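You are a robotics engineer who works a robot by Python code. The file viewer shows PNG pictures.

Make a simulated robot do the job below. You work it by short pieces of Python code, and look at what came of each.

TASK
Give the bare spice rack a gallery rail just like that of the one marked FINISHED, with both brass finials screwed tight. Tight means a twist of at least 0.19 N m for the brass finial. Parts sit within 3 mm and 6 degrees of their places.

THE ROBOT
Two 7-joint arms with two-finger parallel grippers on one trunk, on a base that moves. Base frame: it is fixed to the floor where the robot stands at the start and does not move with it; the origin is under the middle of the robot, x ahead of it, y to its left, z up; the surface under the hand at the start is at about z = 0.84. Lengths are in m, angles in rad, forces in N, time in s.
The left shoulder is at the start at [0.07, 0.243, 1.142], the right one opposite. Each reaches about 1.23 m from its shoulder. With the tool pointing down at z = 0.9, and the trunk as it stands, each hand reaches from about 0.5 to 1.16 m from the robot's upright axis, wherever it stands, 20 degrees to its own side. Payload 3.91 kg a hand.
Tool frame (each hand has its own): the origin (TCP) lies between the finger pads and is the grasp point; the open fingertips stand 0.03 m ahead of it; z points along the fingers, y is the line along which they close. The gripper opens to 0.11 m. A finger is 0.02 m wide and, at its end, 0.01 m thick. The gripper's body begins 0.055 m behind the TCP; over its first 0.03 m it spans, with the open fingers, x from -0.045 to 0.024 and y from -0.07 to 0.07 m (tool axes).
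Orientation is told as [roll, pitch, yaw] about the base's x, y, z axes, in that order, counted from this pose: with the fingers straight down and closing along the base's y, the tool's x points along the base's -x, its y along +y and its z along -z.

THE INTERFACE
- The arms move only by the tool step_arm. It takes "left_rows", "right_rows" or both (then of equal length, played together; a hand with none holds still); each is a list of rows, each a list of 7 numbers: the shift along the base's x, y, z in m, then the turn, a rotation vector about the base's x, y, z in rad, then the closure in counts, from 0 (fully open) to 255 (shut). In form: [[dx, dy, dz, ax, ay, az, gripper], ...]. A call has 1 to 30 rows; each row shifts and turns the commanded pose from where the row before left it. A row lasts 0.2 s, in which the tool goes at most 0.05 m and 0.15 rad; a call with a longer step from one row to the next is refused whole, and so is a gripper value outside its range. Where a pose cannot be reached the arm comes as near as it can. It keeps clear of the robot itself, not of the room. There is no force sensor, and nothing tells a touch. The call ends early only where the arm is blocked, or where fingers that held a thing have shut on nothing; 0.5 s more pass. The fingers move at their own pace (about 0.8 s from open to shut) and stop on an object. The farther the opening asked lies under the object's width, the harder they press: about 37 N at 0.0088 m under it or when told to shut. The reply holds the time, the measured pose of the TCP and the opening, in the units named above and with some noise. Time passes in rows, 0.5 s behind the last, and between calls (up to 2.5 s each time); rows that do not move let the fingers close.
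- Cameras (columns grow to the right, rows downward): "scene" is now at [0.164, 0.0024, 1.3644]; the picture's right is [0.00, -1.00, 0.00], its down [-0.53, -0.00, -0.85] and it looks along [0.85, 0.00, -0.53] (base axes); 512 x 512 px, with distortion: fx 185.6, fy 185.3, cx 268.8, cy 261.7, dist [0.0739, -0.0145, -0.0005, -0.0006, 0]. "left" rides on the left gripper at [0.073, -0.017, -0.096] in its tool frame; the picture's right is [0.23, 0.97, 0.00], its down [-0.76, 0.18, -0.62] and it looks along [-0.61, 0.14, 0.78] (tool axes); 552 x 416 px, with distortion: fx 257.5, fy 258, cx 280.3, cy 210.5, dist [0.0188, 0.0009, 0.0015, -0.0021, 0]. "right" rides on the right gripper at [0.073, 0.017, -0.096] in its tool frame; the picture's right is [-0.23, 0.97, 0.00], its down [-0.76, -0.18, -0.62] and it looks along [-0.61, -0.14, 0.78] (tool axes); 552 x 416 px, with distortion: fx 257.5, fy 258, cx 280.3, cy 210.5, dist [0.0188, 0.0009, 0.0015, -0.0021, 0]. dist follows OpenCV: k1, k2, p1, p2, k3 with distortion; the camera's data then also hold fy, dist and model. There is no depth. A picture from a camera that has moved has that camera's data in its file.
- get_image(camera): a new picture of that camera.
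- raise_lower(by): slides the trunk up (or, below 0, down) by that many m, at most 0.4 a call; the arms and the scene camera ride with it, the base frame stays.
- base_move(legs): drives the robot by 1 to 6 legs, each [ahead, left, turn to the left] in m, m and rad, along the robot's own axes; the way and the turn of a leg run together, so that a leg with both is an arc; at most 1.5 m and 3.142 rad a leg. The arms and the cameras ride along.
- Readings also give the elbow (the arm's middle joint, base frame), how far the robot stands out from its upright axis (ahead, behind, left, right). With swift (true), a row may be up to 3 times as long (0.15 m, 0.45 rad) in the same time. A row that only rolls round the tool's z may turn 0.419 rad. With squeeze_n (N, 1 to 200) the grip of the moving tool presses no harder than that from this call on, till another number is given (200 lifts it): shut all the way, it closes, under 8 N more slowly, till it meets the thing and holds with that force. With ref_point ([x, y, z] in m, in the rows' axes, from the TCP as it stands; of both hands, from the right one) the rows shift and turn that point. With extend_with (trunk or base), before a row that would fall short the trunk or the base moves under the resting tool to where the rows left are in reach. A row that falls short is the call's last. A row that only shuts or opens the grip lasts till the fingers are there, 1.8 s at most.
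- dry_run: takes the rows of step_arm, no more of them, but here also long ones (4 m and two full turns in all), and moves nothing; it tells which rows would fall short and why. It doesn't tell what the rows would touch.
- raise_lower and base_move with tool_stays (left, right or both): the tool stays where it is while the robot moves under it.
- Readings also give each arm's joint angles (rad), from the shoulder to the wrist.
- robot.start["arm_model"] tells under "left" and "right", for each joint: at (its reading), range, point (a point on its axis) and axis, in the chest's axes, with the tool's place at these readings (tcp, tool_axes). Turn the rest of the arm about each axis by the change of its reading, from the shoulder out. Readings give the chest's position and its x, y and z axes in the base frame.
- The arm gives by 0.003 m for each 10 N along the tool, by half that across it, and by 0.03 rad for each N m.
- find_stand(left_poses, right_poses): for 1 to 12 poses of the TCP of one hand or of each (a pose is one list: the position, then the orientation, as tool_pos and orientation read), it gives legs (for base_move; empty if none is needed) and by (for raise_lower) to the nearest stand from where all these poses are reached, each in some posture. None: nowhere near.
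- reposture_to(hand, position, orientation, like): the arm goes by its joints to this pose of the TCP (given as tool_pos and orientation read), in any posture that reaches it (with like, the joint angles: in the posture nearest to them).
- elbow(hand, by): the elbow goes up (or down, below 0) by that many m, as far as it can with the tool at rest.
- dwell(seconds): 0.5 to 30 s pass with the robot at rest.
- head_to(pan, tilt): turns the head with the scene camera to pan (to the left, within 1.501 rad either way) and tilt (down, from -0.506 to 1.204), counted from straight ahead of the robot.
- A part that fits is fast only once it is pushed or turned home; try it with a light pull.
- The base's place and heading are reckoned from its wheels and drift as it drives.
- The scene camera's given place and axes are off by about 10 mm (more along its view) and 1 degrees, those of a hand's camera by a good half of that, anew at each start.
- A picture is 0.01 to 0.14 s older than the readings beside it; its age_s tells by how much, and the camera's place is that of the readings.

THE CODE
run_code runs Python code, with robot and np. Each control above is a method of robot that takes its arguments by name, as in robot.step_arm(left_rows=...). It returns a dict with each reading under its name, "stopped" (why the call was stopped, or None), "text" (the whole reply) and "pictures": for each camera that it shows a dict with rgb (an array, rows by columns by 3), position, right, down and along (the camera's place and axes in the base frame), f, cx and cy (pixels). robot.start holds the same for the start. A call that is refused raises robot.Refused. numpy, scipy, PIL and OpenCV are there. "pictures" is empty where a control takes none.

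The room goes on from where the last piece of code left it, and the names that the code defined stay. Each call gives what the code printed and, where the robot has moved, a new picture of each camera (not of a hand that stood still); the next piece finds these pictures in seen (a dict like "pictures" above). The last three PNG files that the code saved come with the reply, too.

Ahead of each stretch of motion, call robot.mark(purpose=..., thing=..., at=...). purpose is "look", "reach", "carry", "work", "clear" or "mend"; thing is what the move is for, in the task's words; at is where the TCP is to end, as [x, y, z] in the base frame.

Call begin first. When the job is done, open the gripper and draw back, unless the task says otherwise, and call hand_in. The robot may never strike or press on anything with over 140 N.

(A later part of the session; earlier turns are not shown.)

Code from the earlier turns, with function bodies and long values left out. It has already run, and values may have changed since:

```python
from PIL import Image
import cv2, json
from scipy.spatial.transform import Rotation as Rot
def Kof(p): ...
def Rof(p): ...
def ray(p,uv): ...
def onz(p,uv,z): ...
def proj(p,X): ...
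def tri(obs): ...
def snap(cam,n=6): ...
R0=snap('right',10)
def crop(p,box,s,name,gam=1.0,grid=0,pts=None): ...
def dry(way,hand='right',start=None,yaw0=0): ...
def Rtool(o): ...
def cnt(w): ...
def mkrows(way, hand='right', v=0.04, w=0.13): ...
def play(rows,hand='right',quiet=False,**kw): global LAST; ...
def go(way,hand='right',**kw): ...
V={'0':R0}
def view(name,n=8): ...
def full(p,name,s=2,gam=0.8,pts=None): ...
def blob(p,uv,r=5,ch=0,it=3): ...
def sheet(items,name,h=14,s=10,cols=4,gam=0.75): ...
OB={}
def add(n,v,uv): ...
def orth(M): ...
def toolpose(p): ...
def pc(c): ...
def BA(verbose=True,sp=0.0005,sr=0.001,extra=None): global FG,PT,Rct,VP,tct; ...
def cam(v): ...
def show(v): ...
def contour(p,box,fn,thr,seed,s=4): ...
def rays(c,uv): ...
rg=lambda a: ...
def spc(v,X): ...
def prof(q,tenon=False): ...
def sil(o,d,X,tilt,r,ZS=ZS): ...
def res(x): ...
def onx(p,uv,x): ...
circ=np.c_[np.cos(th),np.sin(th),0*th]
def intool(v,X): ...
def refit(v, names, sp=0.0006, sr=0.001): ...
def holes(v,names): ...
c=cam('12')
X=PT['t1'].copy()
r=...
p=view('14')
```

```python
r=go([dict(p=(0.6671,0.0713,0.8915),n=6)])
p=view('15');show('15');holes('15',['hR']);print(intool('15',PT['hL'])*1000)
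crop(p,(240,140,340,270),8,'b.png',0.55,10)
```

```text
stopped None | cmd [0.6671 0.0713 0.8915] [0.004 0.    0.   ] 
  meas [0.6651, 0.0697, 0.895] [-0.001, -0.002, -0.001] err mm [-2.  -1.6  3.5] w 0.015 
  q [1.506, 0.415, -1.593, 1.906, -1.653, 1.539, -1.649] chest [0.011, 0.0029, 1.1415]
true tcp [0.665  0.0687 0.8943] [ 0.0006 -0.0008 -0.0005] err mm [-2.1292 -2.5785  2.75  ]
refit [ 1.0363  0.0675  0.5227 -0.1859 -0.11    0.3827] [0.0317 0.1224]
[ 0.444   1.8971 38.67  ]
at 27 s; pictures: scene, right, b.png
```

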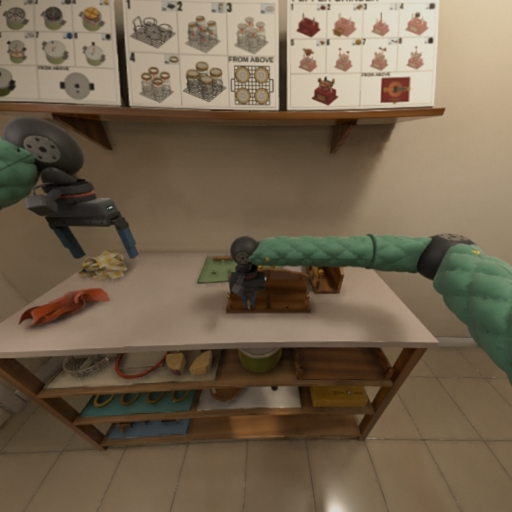

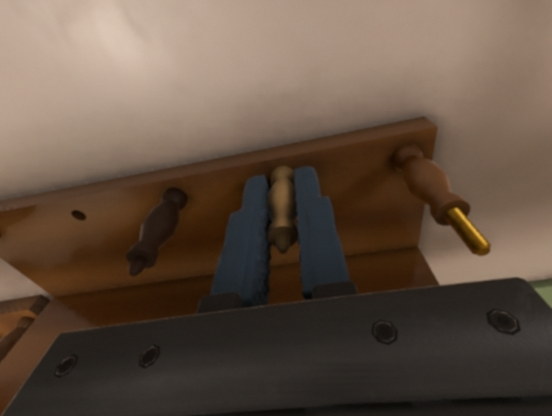

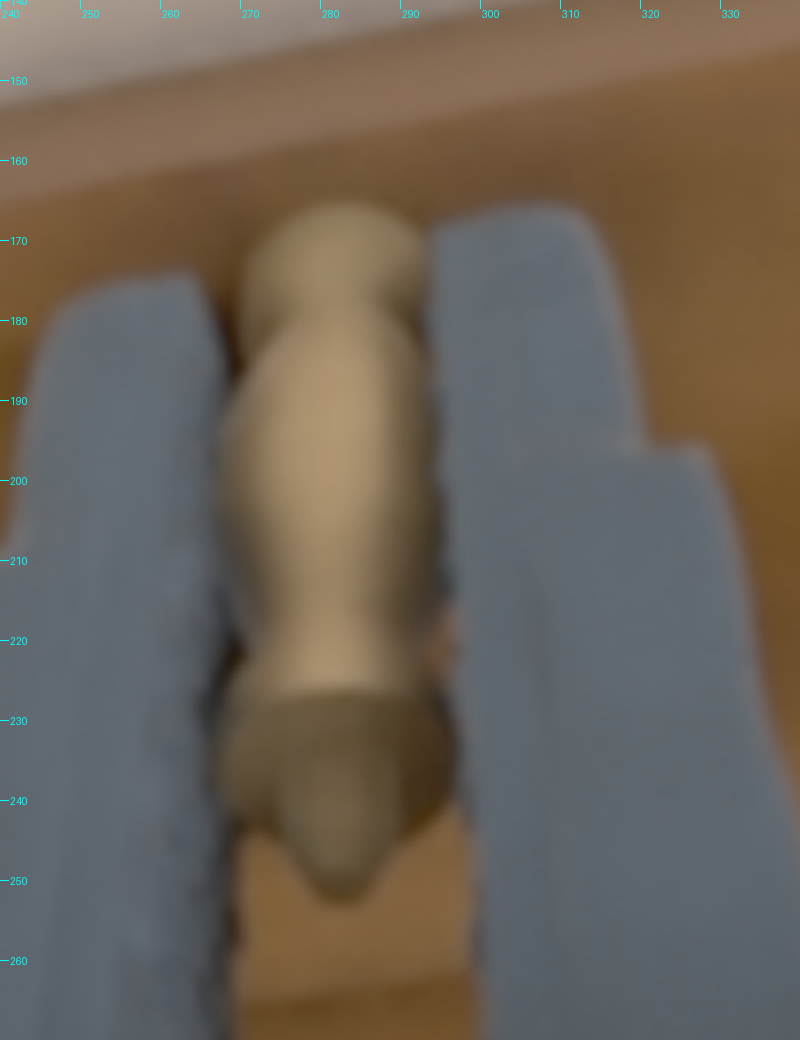

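```python
robot.mark(purpose='clear',thing='light spindle',at=[0.666,0.071,0.965])
r=go([dict(p=(0.6671,0.0717,0.894),n=1),dict(g=cnt(0.032),n=1),dict(p=(0.6671,0.0717,0.965),n=3)])
p=view('16');show('16');full(p,'a.png')
robot.mark(purpose='reach',thing='light spindle',at=[0.897,0.110,0.903])
r=go([dict(p=(0.69,0.076,1.0),n=1),dict(p=(0.72,0.081,1.025),n=1),dict(p=(0.79,0.093,1.03),n=2),dict(p=(0.868,0.105,1.005),n=2),dict(p=(0.899,0.110,0.962),n=2),dict(p=(0.8992,0.1102,0.902),n=3)])
p=view('17');show('17');c=cam('17');X=PT['t2'].copy();X[2]=0.887
print(intool('17',X)*1000)
crop(p,(240,140,340,270),8,'b.png',0.55,10,proj(c,[X+[0,0,z] for z in (-0.0225,0,0.0235,0.032)]))
```

```text
stopped None | cmd [0.6671 0.0717 0.965 ] [0.004 0.    0.   ] 
  meas [0.6651, 0.0713, 0.9655] [-0.001, -0.002, -0.001] err mm [-2.  -0.4  0.5] w 0.0318 
  q [1.573, 0.417, -1.532, 1.913, -1.566, 1.604, -1.644] chest [0.0111, 0.0031, 1.1413]
true tcp [0.6647 0.0709 0.9664] [-0.0011 -0.0025 -0.0019] err mm [-2.3932 -0.8442  1.4015]
stopped None | cmd [0.8992 0.1102 0.902 ] [0.004 0.    0.   ] 
  meas [0.8967, 0.1098, 0.9024] [-0.001, 0.0, -0.001] err mm [-2.5 -0.4  0.4] w 0.0318 
  q [1.522, 0.192, -1.571, 1.246, -1.62, 1.539, -2.086] chest [0.013, 0.0052, 1.1406]
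true tcp [0.898  0.1099 0.9022] [-0.0012 -0.0008  0.0003] err mm [-1.214  -0.2934  0.1822]
[ 0.814  -0.1926 15.1817]
at 31 s; pictures: scene, right, a.png, b.png
```

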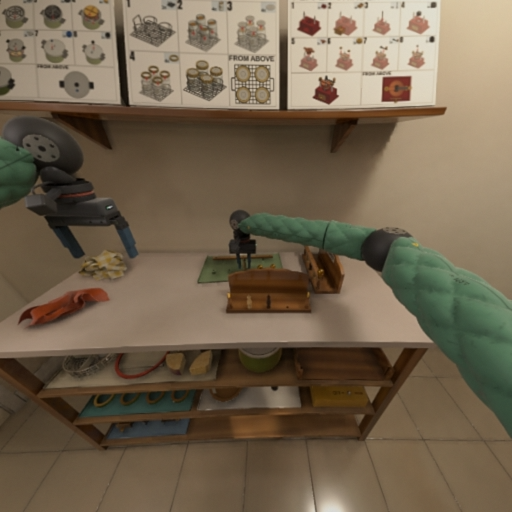

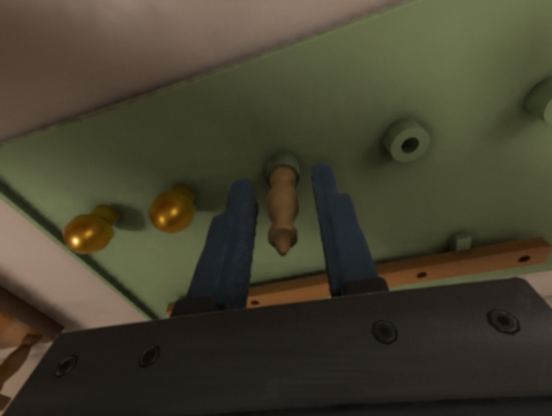

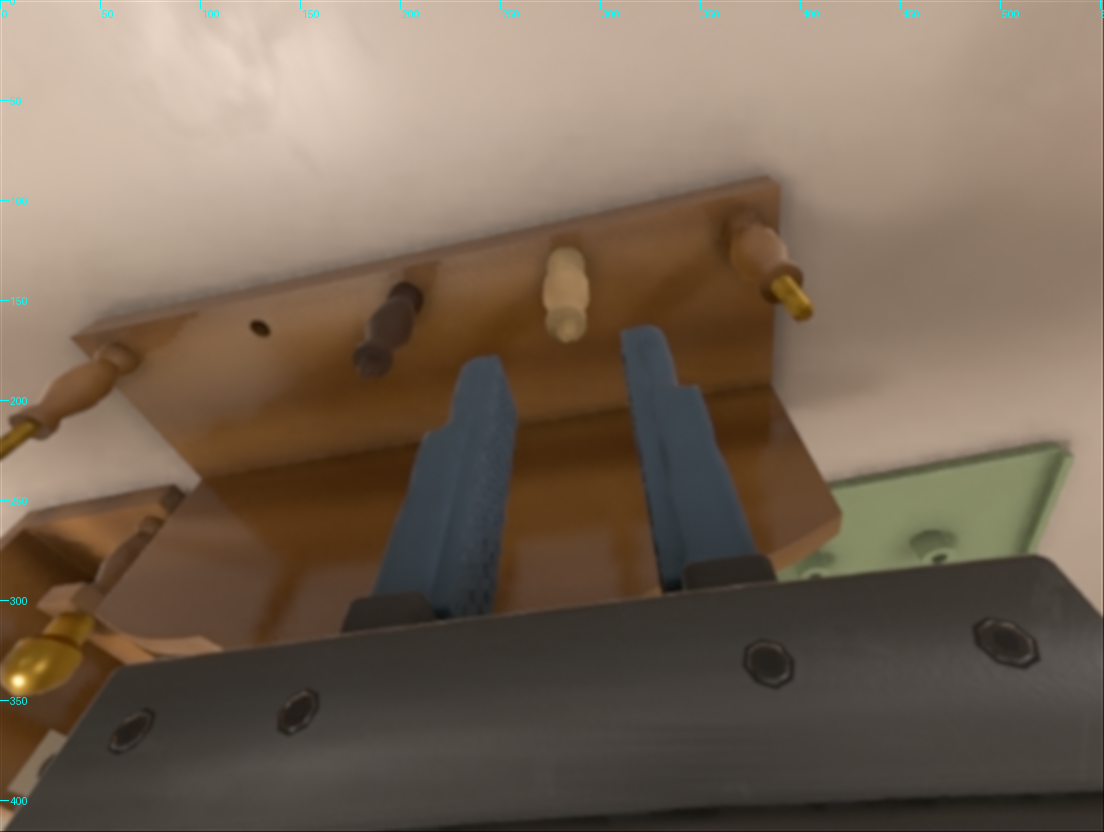

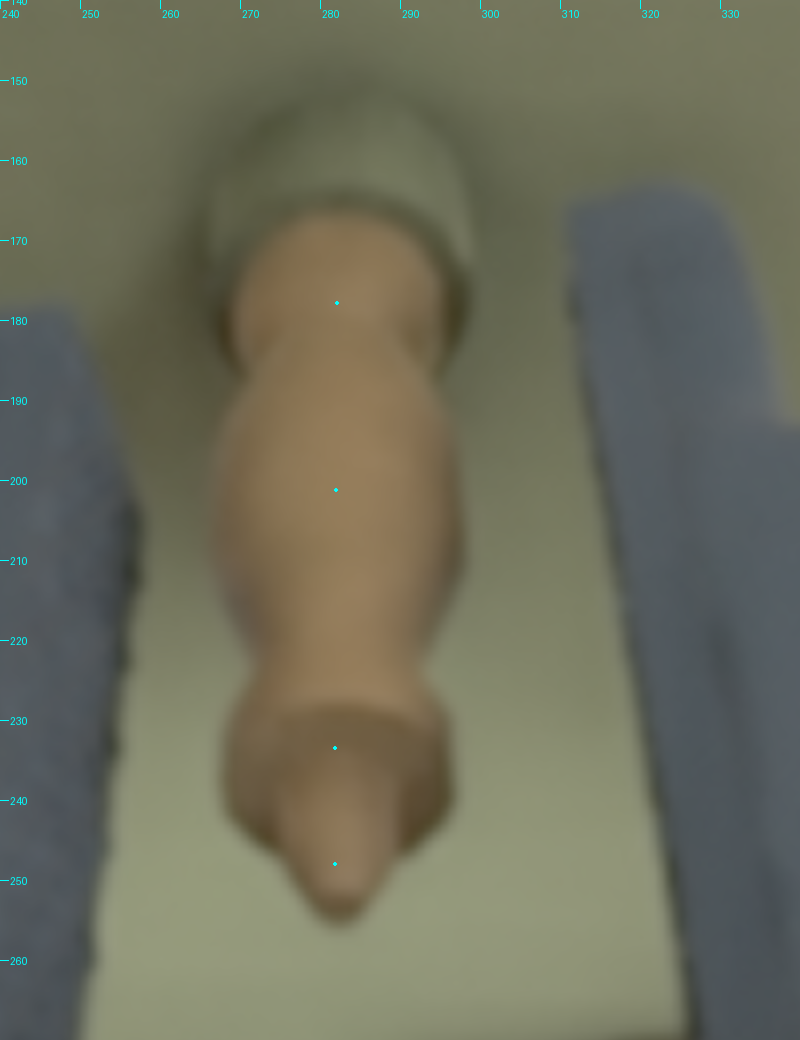

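```python
r=go([dict(p=(0.8996,0.1102,0.902),g=cnt(0.022),n=1),dict(g=255,n=1)])
p=view('18');show('18')
assert 0.012<r['right_width']<0.017
robot.mark(purpose='carry',thing='light spindle',at=[0.6646,-0.0643,0.897])
r=go([dict(p=(0.8996,0.1102,0.922),n=3),dict(p=(0.895,0.107,0.96),n=1),dict(p=(0.877,0.095,1.0),n=1),dict(p=(0.848,0.073,1.032),n=1),dict(p=(0.78,0.023,1.05),n=2),dict(p=(0.715,-0.026,1.045),n=2),dict(p=(0.68,-0.053,1.0),n=2),dict(p=(0.667,-0.063,0.955),n=2),dict(p=(0.666,-0.0635,0.913),n=3)])
p=view('19');show('19');print(intool('19',PT['hR'])*1000)
crop(V['18'],(240,140,340,270),8,'a.png',0.55,10)
crop(p,(240,140,340,270),8,'b.png',0.55,10,proj(cam('19'),PT['hR']+0.004*circ))
```

```text
stopped None | cmd [0.8996 0.1102 0.902 ] [0.004 0.    0.   ] 
  meas [0.8982, 0.1081, 0.9032] [0.003, 0.003, -0.001] err mm [-1.4 -2.1  1.2] w 0.0149 
  q [1.522, 0.194, -1.569, 1.243, -1.616, 1.539, -2.091] chest [0.0127, 0.0051, 1.1406]
true tcp [0.8981 0.1086 0.9029] [ 0.0032  0.0028 -0.0013] err mm [-1.4961 -1.5842  0.9375]
stopped None | cmd [ 0.666  -0.0635  0.913 ] [0.004 0.    0.   ] 
  meas [0.6652, -0.0641, 0.9155] [0.003, 0.003, -0.001] err mm [-0.8 -0.6  2.5] w 0.0149 
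  q [1.52, 0.667, -1.567, 2.033, -1.623, 1.559, -1.773] chest [0.0095, 0.0023, 1.1378]
true tcp [ 0.665  -0.0628  0.9147] [0.0012 0.0023 0.0013] err mm [-1.0015  0.7104  1.7099]
[ 0.3021 -1.5432 58.8814]
at 36 s; pictures: scene, right, a.png, b.png
```

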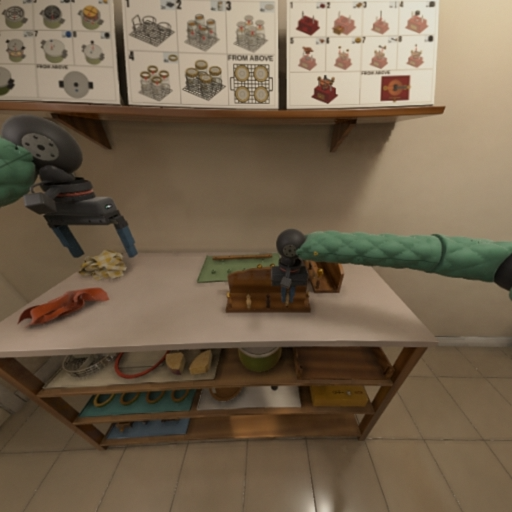

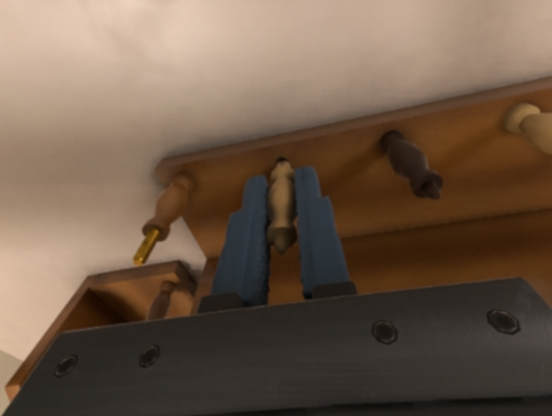

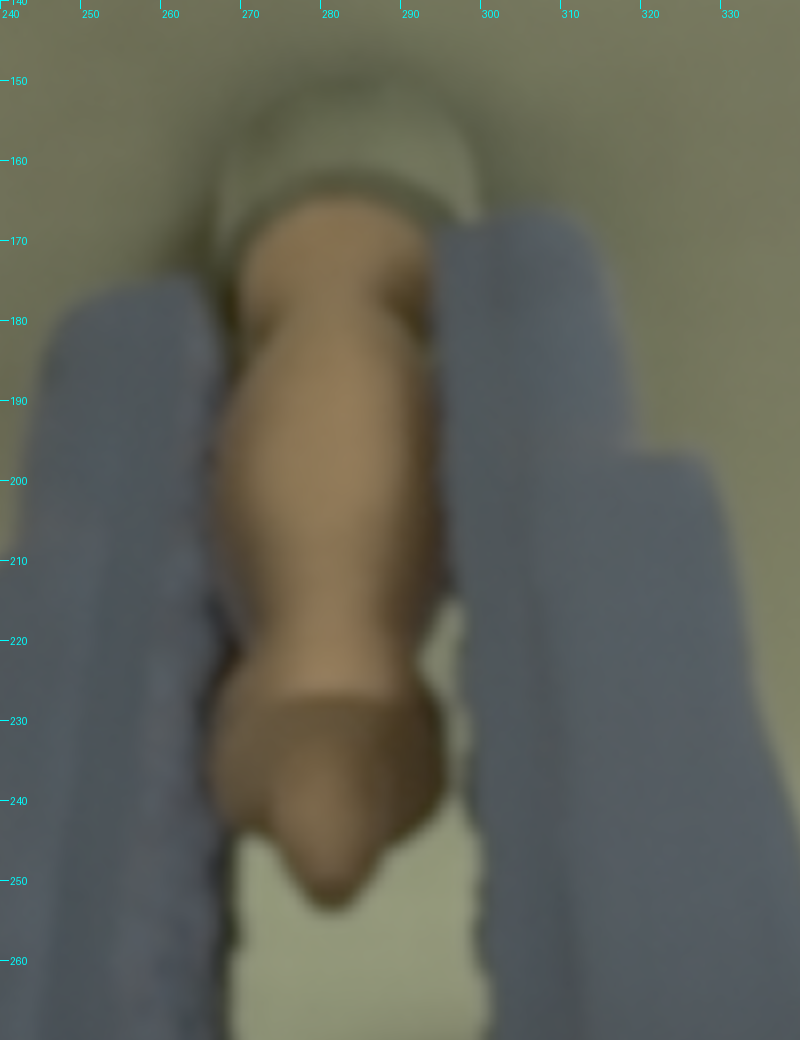

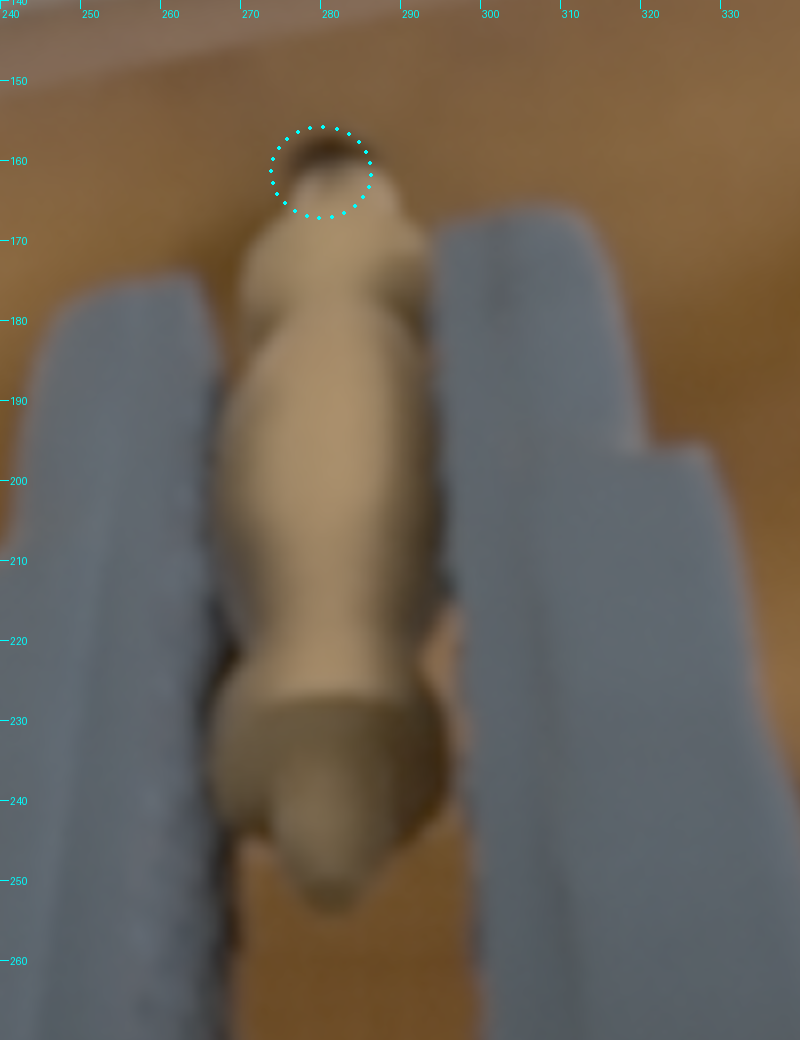

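```python
r=go([dict(p=(0.6662,-0.0641,0.9095),n=1),dict(p=(0.6662,-0.0641,0.8912),n=5)])
p=view('20');show('20');print(intool('20',PT['hR'])*1000)
crop(p,(240,140,340,270),8,'b.png',0.55,10)
```

```text
stopped None | cmd [ 0.6662 -0.0641  0.8912] [0.004 0.    0.   ] 
  meas [0.6656, -0.0641, 0.9012] [0.003, 0.002, -0.001] err mm [-0.6  0.  10. ] w 0.0154 
  q [1.501, 0.667, -1.574, 2.028, -1.648, 1.545, -1.778] chest [0.0085, 0.0027, 1.1384]
true tcp [ 0.6651 -0.065   0.8997] [ 0.0054 -0.0003 -0.001 ] err mm [-1.0849 -0.856   8.5334]
[ 0.5686  0.4587 43.9088]
at 38 s; pictures: scene, right, b.png
```

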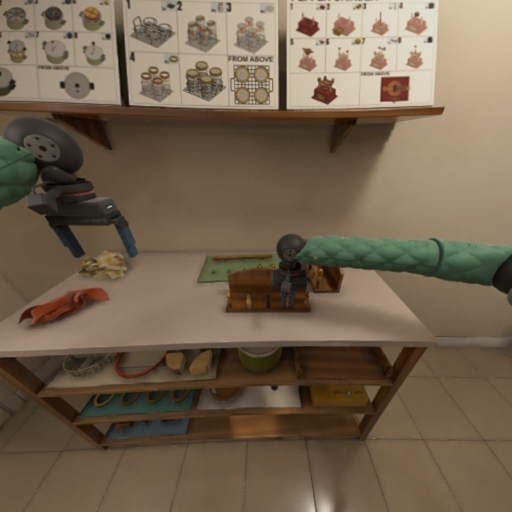

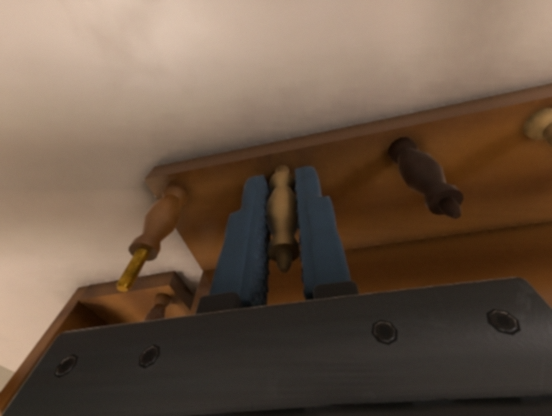

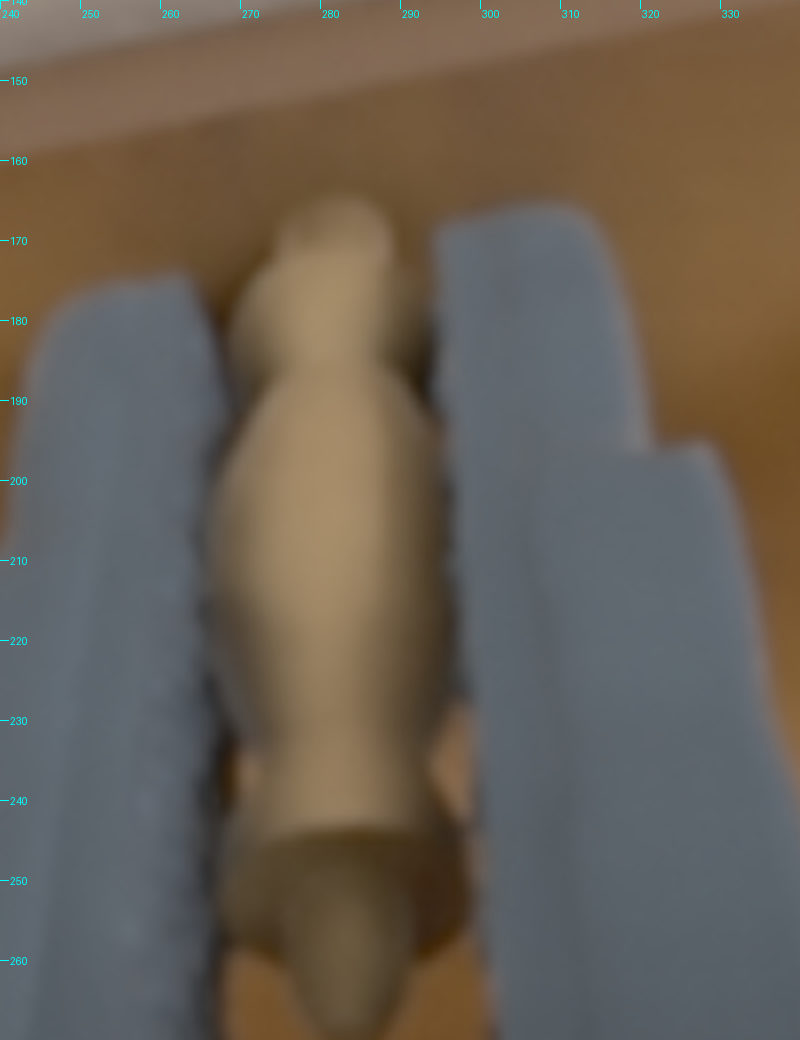

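```python
def tcam():
    q=dict(R0);q['position']=tct;q['right'],q['down'],q['along']=Rct.T;return q
def strip(vs,box,s,name,gam=0.6,pts=None):
    ims=[]
    for i,v in enumerate(vs):
        crop(V[v],box,s,'/tmp/_t.bmp',gam,5,None if pts is None else pts[i]);ims.append(np.array(Image.open('/tmp/_t.bmp')))
    Image.fromarray(np.hstack(ims)).save(name)
strip(['6','8','14','19','20'],(268,148,298,190),10,'a.png')
strip(['5','13','18','19','20'],(264,220,302,280),8,'b.png')
full(V['20'],'c.png',2.5)
for v in ['6','8','14','19','20']:
    print(v,np.round(V[v]['rgb'][154:175,281:285,0].mean(1)).astype(int))
for v in ['5','13','18','19','20']:
    print(v,np.round(V[v]['rgb'][222:232,281:285,0].mean(1)).astype(int),np.round(V[v]['rgb'][240:248,281:285,0].mean(1)).astype(int))
```

```text
6 [56 58 61 63 65 67 66 61 53 49 47 44 40 37 36 35 35 34 34 33 33]
8 [66 63 54 39 25 19 20 27 34 39 43 44 43 42 42 41 40 39 38 37 36]
14 [ 73  70  59  41  25  21  27  45  66  84  97 110 121 127 130 131 131 130 128 124 121]
19 [ 67  65  58  43  28  25  36  54  70  83  95 104 111 115 117 118 119 118 116 114 111]
20 [ 57  58  58  58  58  57  56  55  54  54  57  64  71  75  79  84  89  96 104 108 110]
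5 [31 31 28 20 15 14 13 13 14 15] [22 23 22 21 21 20 19 18]
13 [107 108 108  99  76  57  52  52  52  51] [61 63 63 62 60 59 57 54]
18 [90 91 92 89 77 59 47 45 45 45] [57 58 59 59 58 56 54 51]
19 [108 109 110 105  90  66  50  47  46  45] [55 57 57 57 56 54 52 51]
20 [93 91 91 90 89 88 87 86 87 88] [95 94 85 65 41 31 30 30]
at 38 s; pictures: a.png, b.png, c.png
```

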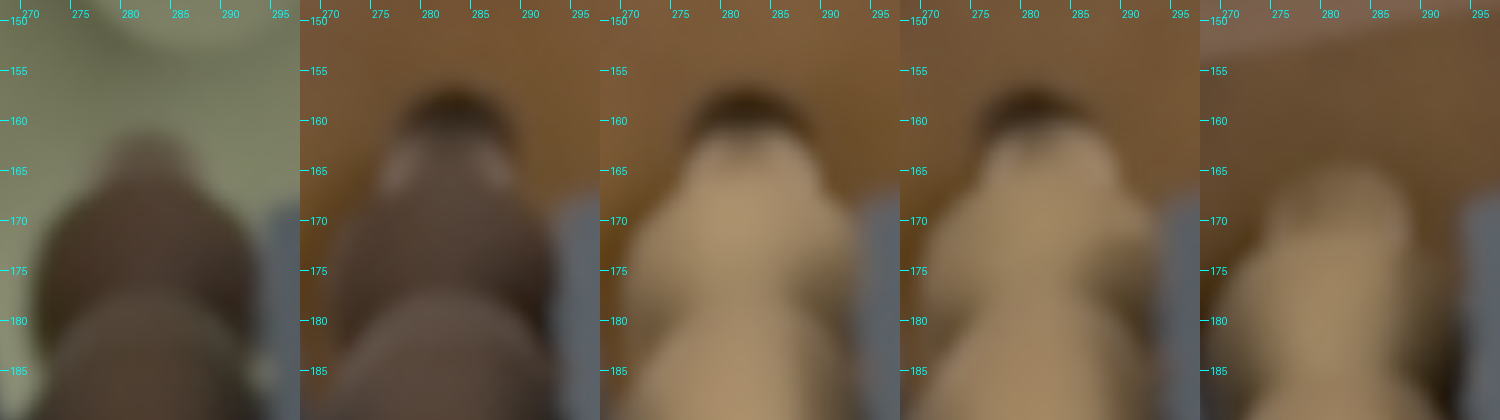

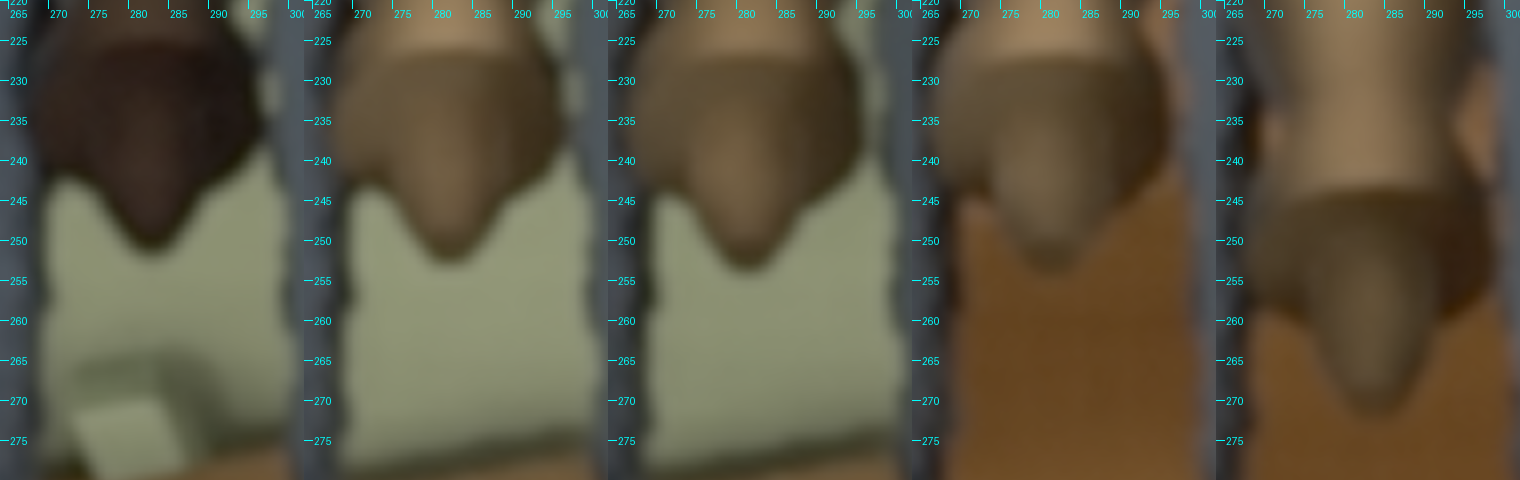

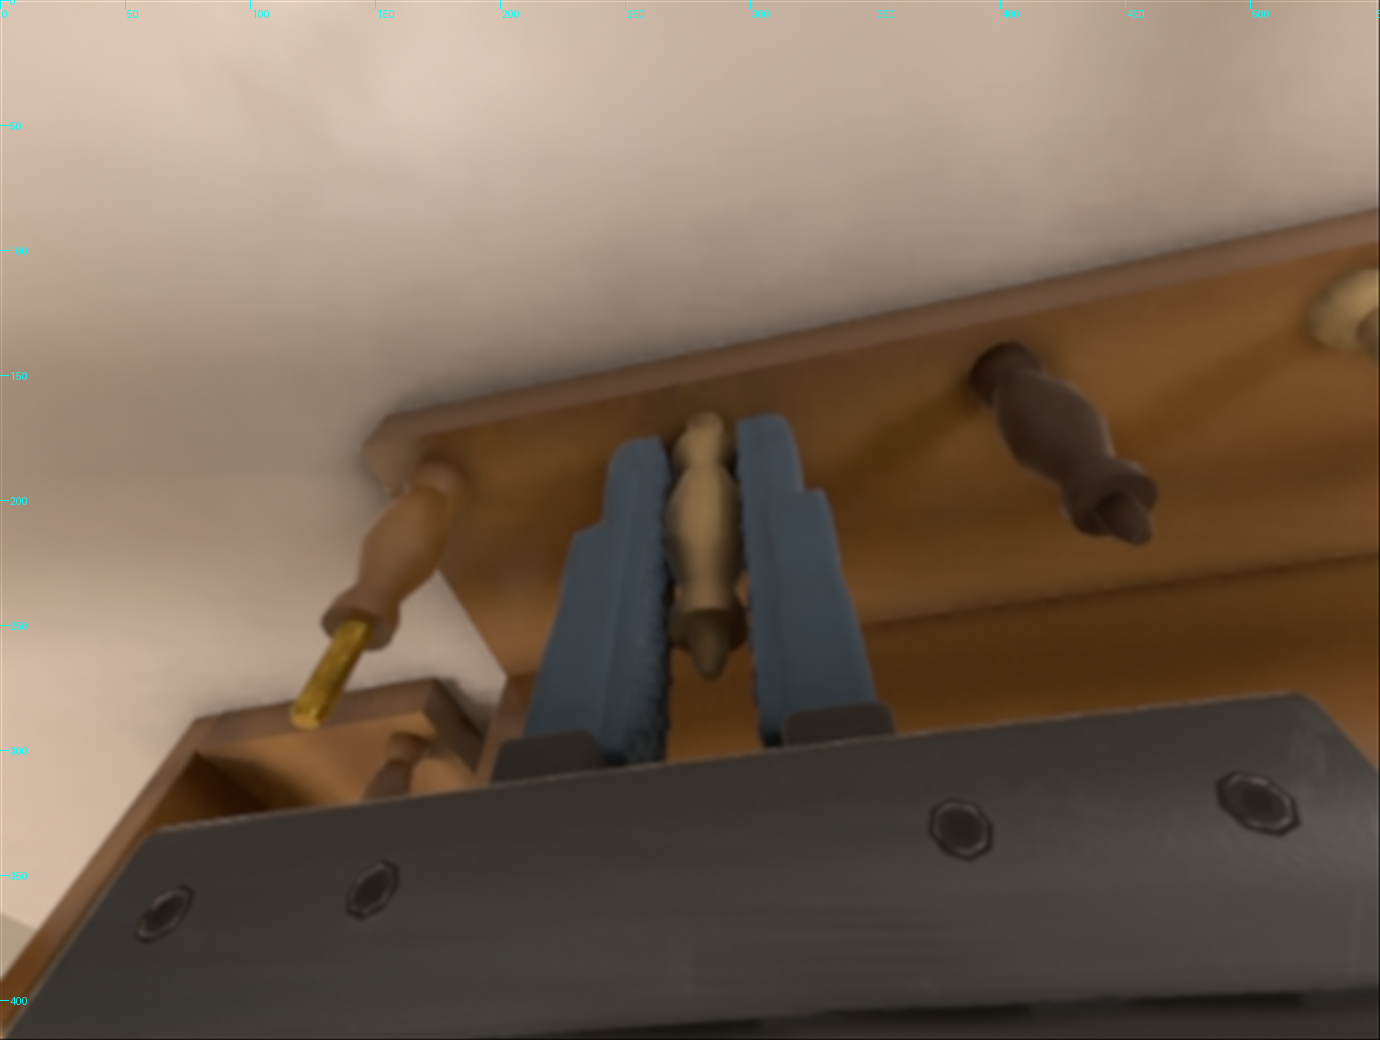

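```python
add('cR','1',(149.2,76.7));add('cR','7',(79.2,174));add('cR','11',(105.3,151.8));add('cR','19',(153.5,171));add('cR','20',(144.3,180.7));add('cR','16',(35.8,168.5))
add('sR','11',(79.2,212.2));add('sR','19',(139.5,260.3));add('sR','20',(122.5,286.7))
add('sL','11',(541.5,124.8));add('sL','16',(401,155.3));add('sL','14',(452,213.5));add('sL','15',(482.5,249.5))
add('pd','19',(436.5,195.2));add('pd','20',(456,214.5));add('pd','14',(150,242.5));add('pd','15',(133,273));add('pd','16',(184,186.5));add('pd','11',(283,163.5))
holes('11',['hR','hL']);holes('16',['hR'])
its=[(n+' '+v,V[v],OB[n][v]) for n in ['cR','sR','sL','pd'] for v in OB[n] if v not in '01']
sheet(its,'a.png',h=12,s=10,cols=5,gam=0.6)
```

```text
refit [-0.3758  0.3853  0.2011  0.1176  0.1157  0.0201] [-0.0551  0.003   0.0886 -0.0323]
refit [-0.4108 -0.0541 -0.1158  0.0269  0.1261 -0.1542] [-0.021  -0.0563]
at 38 s; pictures: a.png
```

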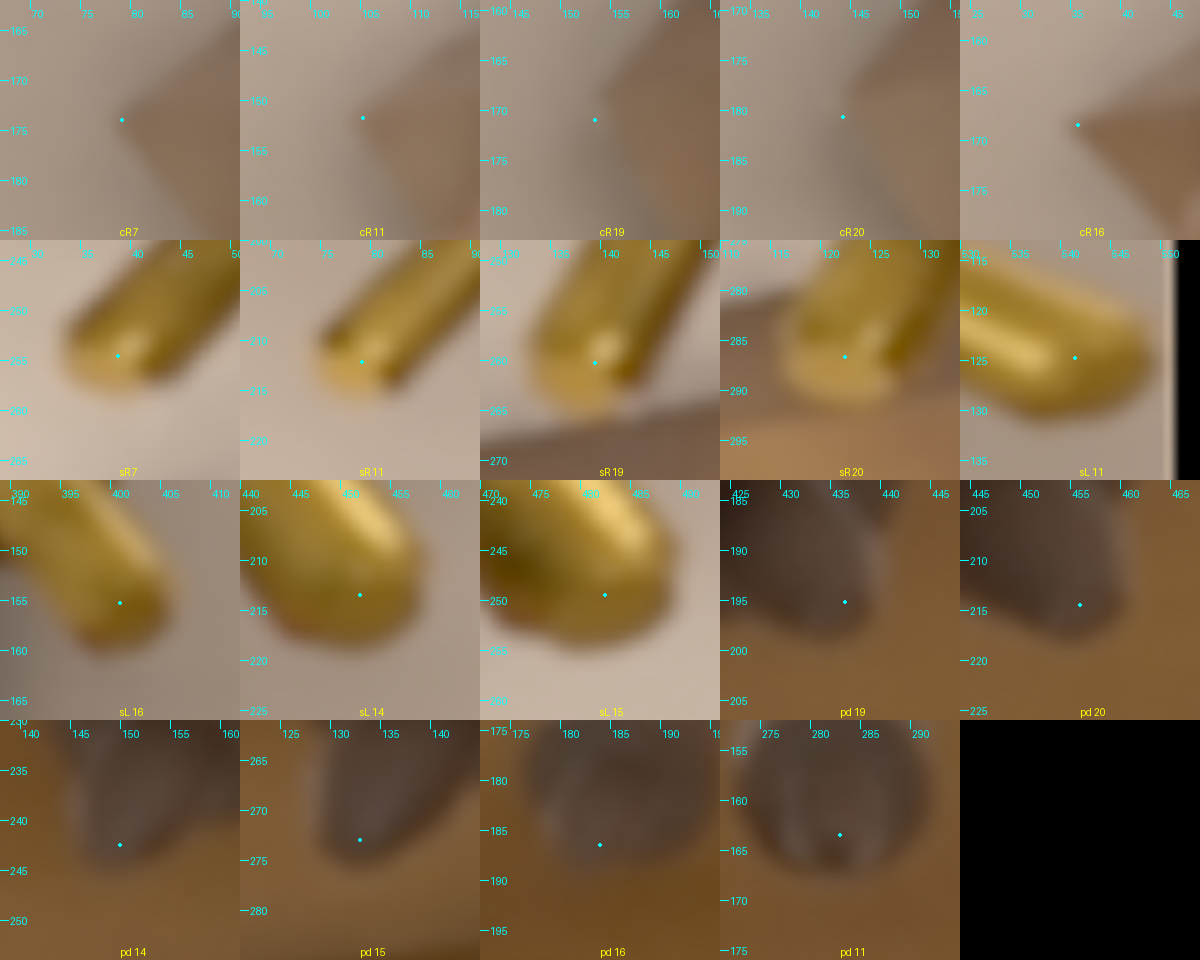

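```python
for n,v,uv in [('sR','7',(39.3,253.8)),('sR','11',(79,211.7)),('sR','19',(138.8,260.6)),('sR','20',(122.5,285.8)),('sL','11',(541,124.5)),('sL','16',(400,154.7)),('sL','14',(451.3,212.2)),('sL','15',(481.2,248.2)),
 ('cR','19',(154,168.8)),('cR','20',(144.6,178.2)),('cR','16',(34.6,168.7)),('cR','7',(78.4,174)),('cR','11',(104.8,151.6)),('hR','19',(281.4,162.4)),('hL','14',(282.6,162.3)),('hM','8',(283.5,162.3)),
 ('pd','19',(435.6,195.7)),('pd','20',(455.7,214.6)),('pd','14',(149.6,242.7)),('pd','15',(132.8,272.7))]: add(n,v,uv)
for v in ('16','11'): OB['pd'].pop(v)
OB['cR'].pop('1')
BA(sp=0.0006)
for v,n in [('8','hM'),('9','hM'),('10','hM'),('14','hL'),('15','hL'),('19','hR'),('20','hR')]: print(v,intool(v,PT[n])*1000)
T=tcam()
for lab,sh,ten,col,tip in [('dark',0.0410,(282.6,161.0),(282,225.0),(282.8,251.8)),('l1',0.0402,(283,160.8),(281.6,225.8),(282.2,252.9)),('l2',0.040,(283,160.4),(280.8,226.5),(281.3,253.9))]+[('now',z,(281.9,164.7),(283,243.1),(283.4,272.2)) for z in (0.031,0.032,0.033,0.034)]:
    a=onz(T,ten,sh+0.011);b=onz(T,col,sh-0.048);c=onz(T,tip,sh-0.058)
    print(lab,sh,a*1000,b*1000,c*1000)
```

```text
hR [ 0.6648 -0.0647  0.8553]  0:(-0.1,0.3) 1:(-0.2,0.2) 7:(0.1,-0.1) 8:(-0.1,-0.0) 9:(0.2,-0.0) 10:(-0.0,-0.1) 14:(-0.1,0.1) 15:(0.0,0.0) 11:(-0.0,-0.3) 16:(-0.1,0.0) 19:(0.2,0.1)
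hM [0.6652 0.003  0.8557]  0:(-0.0,0.1) 1:(0.2,-0.1) 7:(-0.1,0.0) 8:(-0.0,-0.0)
hL [0.6655 0.0703 0.8565]  0:(-0.0,0.0) 1:(-0.1,-0.1) 7:(-0.0,0.1) 8:(0.0,0.0) 9:(-0.1,0.0) 10:(0.1,0.0) 11:(-0.2,-0.3) 14:(0.2,0.1)
r1 [ 1.0159 -0.0071  0.8662]  0:(0.0,-0.2) 1:(-0.0,-0.1) 3:(0.1,0.1) 6:(-0.0,0.1)
r2 [1.0104 0.0607 0.8667]  0:(-0.1,0.1) 2:(0.1,-0.0) 3:(-0.0,-0.0) 6:(-0.0,-0.0)
r5 [0.9951 0.2622 0.867 ]  0:(-0.1,-0.1) 1:(0.0,0.0) 2:(0.1,-0.0) 3:(-0.0,0.0)
r3 [1.0056 0.1277 0.8665]  1:(0.0,0.0) 2:(-0.0,0.1) 6:(0.0,-0.1)
r4 [1.0003 0.195  0.8667]  1:(0.0,0.1) 3:(-0.0,-0.1)
fd [ 0.9019 -0.1952  0.9142]  0:(-0.0,-0.1) 2:(0.0,0.1)
finR [ 0.9065 -0.0196  0.8684]  0:(0.0,0.3) 1:(-0.0,-0.1) 2:(-0.0,-0.1)
ffn [ 0.7667 -0.1977  0.9346]  0:(-0.0,-0.4) 1:(0.0,0.3)
sR [ 0.6644 -0.1324  0.9242]  0:(0.0,0.3) 1:(0.2,-0.3) 7:(-0.1,0.1) 11:(0.2,0.2) 19:(-0.4,-0.2) 20:(0.2,-0.0)
sL [0.6658 0.137  0.9247]  0:(-0.1,-0.3) 1:(-0.0,0.0) 11:(0.1,0.2) 16:(0.0,0.1) 14:(-0.1,0.0) 15:(0.0,-0.1)
t1 [0.8921 0.1797 0.9191]  0:(0.3,-0.0) 1:(-0.2,-0.2) 3:(-0.3,0.2) 4:(0.2,-0.1)
t2 [0.8972 0.1095 0.9195]  1:(-0.1,-0.1) 2:(-0.1,-0.2) 3:(0.2,-0.1) 4:(-0.0,0.2)
td [0.887  0.2494 0.9187]  1:(0.2,0.8) 2:(-0.1,0.3) 3:(0.1,-0.1) 4:(-0.1,-0.2)
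cR [ 0.651  -0.1458  0.8562]  7:(0.2,-0.2) 11:(-0.2,-0.0) 19:(0.3,-0.1) 20:(-0.3,0.5) 16:(0.0,-0.2)
pd [0.6651 0.0028 0.9129]  19:(-0.1,0.1) 20:(0.1,-0.2) 14:(-0.0,-0.1) 15:(0.0,0.2)
he [ 0.0062  0.0043 -0.0076  0.0028 -0.0004  0.0065  0.0096  0.0298  0.0007] 
sd [0.0016 0.0021 0.0017 0.0004 0.0003 0.0011 0.0001 0.001  0.0001] cost 42.096913000035016
0 [-0.1237 -0.1698 -0.3862 -0.4087  0.1184  0.8131]
1 [-0.4381  0.3557  0.2806  0.8506 -0.0779 -0.4664]
10 [-0.3288  0.3719  0.0009  0.1501  0.0367 -0.1476]
11 [-0.1398  0.2553  0.4701  0.0021  0.6583  0.0848]
14 [ 0.6074 -0.5992 -0.2752 -0.0293 -0.1366 -0.1011]
15 [ 0.6678  1.037   1.099  -0.416  -0.0234  0.4671]
16 [-0.3837  0.1212 -0.0233  0.2512  0.1598 -0.4674]
19 [-0.6736 -1.1975 -0.2681  0.7482 -0.2516 -0.7051]
2 [ 0.405  -0.4031  0.0403  0.1002 -0.1243 -0.1458]
20 [ 0.4904  0.2969  0.2219 -0.886  -0.0759  0.8283]
3 [ 0.1532  0.1456 -0.1403  0.1873 -0.0091  0.2482]
4 [-0.4782  0.1769 -0.9165 -0.4955 -0.0519  0.3022]
6 [-0.0693 -0.2705  0.3069 -0.3377 -0.096  -0.0794]
7 [ 0.3357 -0.1477  0.0276  0.2338 -0.1133 -0.3126]
8 [-0.4222 -0.9113  0.2966 -0.1454  0.0649 -0.0958]
9 [ 0.4443  0.7104 -0.7008  0.1558 -0.0474  0.0169]
8 [-0.1596  0.5003 57.9949]
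9 [-0.4148  0.1461 41.1381]
10 [-0.2897  0.09   40.9089]
14 [ 0.1777  0.1178 57.4073]
15 [ 0.1738  0.5069 38.8475]
19 [-0.6331 -0.8488 59.1503]
20 [ 0.7875 -0.2599 44.6655]
dark 0.041 [ 3.8919  0.8148 52.    ] [ 4.4321  0.6619 -7.    ] [ -1.2797  -0.2462 -17.    ]
l1 0.0402 [ 4.377   1.1694 51.2   ] [ 4.7201  0.5536 -7.8   ] [ -1.0128  -0.4381 -17.8   ]
l2 0.04 [ 4.7387  1.2487 51.    ] [ 4.5803  0.1753 -8.    ] [ -1.3013  -0.8775 -18.    ]
now 0.031 [ 6.7862  1.0418 42.    ] [  3.6308   0.9138 -17.    ] [ -1.7185  -0.1092 -27.    ]
now 0.032 [ 6.2609  0.9229 43.    ] [  2.6341   0.6962 -16.    ] [ -2.9605  -0.378  -26.    ]
now 0.033 [ 5.7355  0.804  44.    ] [  1.6374   0.4787 -15.    ] [ -4.2025  -0.6467 -25.    ]
now 0.034 [ 5.2102  0.6851 45.    ] [  0.6406   0.2612 -14.    ] [ -5.4444  -0.9155 -24.    ]
at 38 s; pictures: none, as the robot has not moved
```

```python
robot.mark(purpose='mend',thing='light spindle',at=[0.6625,-0.0646,0.889])
ang=-0.07
tip=np.array([0.6673,-0.0642,0.8974])+np.array([-0.001,0,-0.0447])
p1=tip+Rot.from_rotvec([0,ang,0]).apply([0.001,0,0.0447])
r=go([dict(p=(0.6673,-0.0642,0.8974),n=1),dict(p=p1,rv=(0,ang,0),n=3),dict(p=p1-[0,0,0.0015],n=1)])
p=view('21');show('21');print(intool('21',PT['hR'])*1000)
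strip(['20','21'],(250,140,320,280),8,'a.png')
```

```text
stopped None | cmd [ 0.6642 -0.0642  0.8959] [ 0.004 -0.07   0.   ] 
  meas [0.6615, -0.0644, 0.9007] [0.003, -0.072, -0.002] err mm [-2.6711 -0.2     4.8395] w 0.015 
  q [1.504, 0.675, -1.583, 2.066, -1.719, 1.531, -1.745] chest [0.0092, 0.0017, 1.1385]
true tcp [ 0.662  -0.0647  0.9011] [ 0.0027 -0.0728 -0.0016] err mm [-2.2041 -0.4715  5.2597]
[ 0.4731 -0.166  45.9184]
at 39 s; pictures: scene, right, a.png
```

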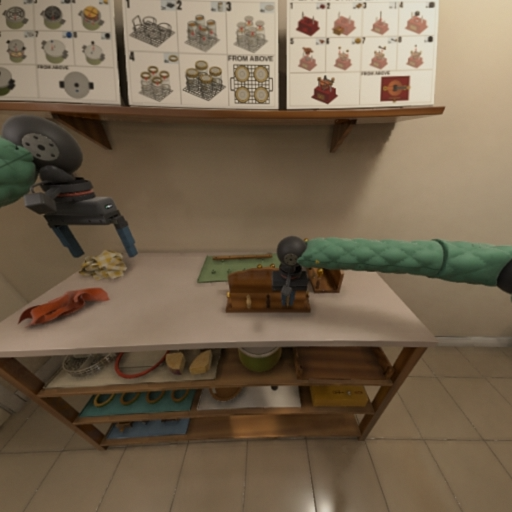

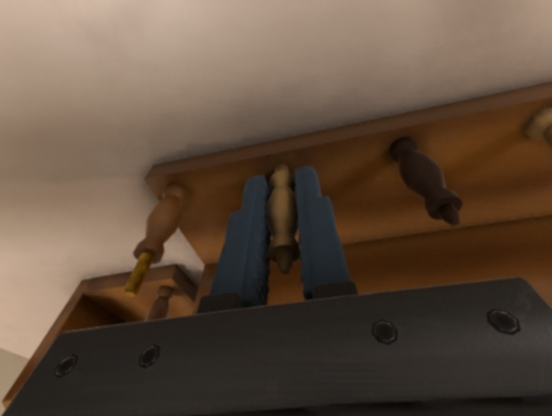

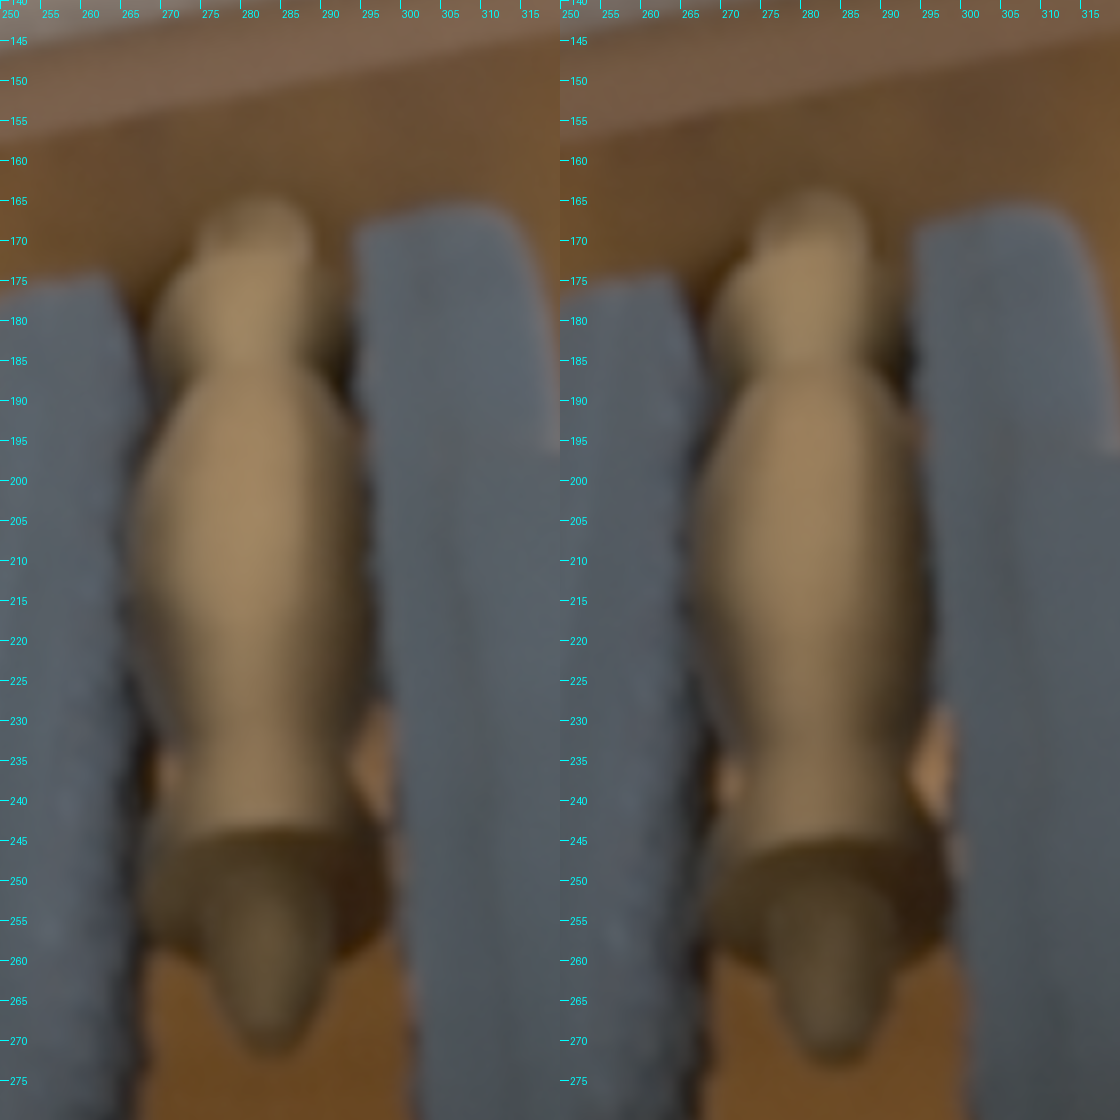

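```python
def edge_row(p,u,v0,h=4,fn=lambda a:a[...,2],w=2,slope=0.0,lin=True):
    a=np.asarray(p['rgb'],float)
    if lin:a=(a/255)**2.2*255
    f=fn(a).astype(np.float32);vs=np.arange(-h,h+0.01,0.1)
    pr=np.mean([cv2.remap(f,np.full((1,len(vs)),u+k,np.float32),(v0+vs+slope*k)[None].astype(np.float32),cv2.INTER_CUBIC)[0] for k in range(-w,w+1)],0)
    lo,hi=pr[:10].mean(),pr[-10:].mean();t=(pr-lo)/(hi-lo)
    return v0+vs[np.argmax(t>0.5)]
def front(v,u):
    c=cam(v);P=proj(c,[[0.651+0.005*(y+0.146),y,0.856] for y in np.linspace(-0.14,0.14,57)]);v0=np.interp(u,P[:,0],P[:,1])
    for i in range(2): v0=edge_row(V[v],u,v0,3,w=6,slope=-0.2)
    return v0
for v,u,r0 in [('7',283.3,144.8),('8',283.5,156.7),('14',282.6,156.7),('19',281.4,156.7),('20',281.7,164.7),('21',281.5,163.8)]:
    e=front(v,u);rr=edge_row(V[v],u,r0,2.5,lambda a:a[...,0],w=1);c=cam(v)
    print(v,e,rr,(onz(c,(u,rr),0.856)-onz(c,(u,e),0.856))*1000,onz(c,(u,e),0.856),onz(c,(u,rr),0.856))
add('sR','21',(131.3,288.7));add('pd','21',(455,220.7));add('cR','21',(144.5,178.2))
sheet([(n,V['21'],OB[n]['21']) for n in ['sR','pd','cR']],'a.png',h=12,s=10,cols=3,gam=0.6)
refit('21',['sR','pd','cR']);print(intool('21',PT['hR'])*1000)
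strip(['19','20','21'],(268,148,298,190),14,'b.png',pts=[proj(cam(v),PT['hR']+0.004*circ) for v in ['19','20','21']])
```

```text
7 131.81123377874965 144.8 [ 8.8174 -1.9339  0.    ] [0.6523 0.0058 0.856 ] [0.6611 0.0039 0.856 ]
8 142.9015622400102 156.39999999999998 [ 8.6821 -1.9031  0.    ] [0.6524 0.0058 0.856 ] [0.6611 0.0039 0.856 ]
14 142.93647607363232 156.29999999999998 [ 8.5958 -1.908   0.    ] [0.653  0.0729 0.856 ] [0.6616 0.071  0.856 ]
19 143.10686220088004 156.39999999999998 [ 8.5805 -1.9205  0.    ] [ 0.6517 -0.0619  0.856 ] [ 0.6603 -0.0638  0.856 ]
20 151.3514395896676 165.2 [ 8.4421 -1.8884  0.    ] [ 0.6517 -0.0619  0.856 ] [ 0.6602 -0.0638  0.856 ]
21 151.34844098415567 164.20000000000002 [ 8.1575 -1.837   0.    ] [ 0.6514 -0.0622  0.856 ] [ 0.6596 -0.064   0.856 ]
refit [ 0.8964 -0.6143 -0.4891 -1.5316 -0.0083  1.5792] [-0.1235  0.8432 -0.2767 -0.5098  0.5664 -0.3598]
[ 1.332   0.5146 45.3662]
at 39 s; pictures: a.png, b.png
```

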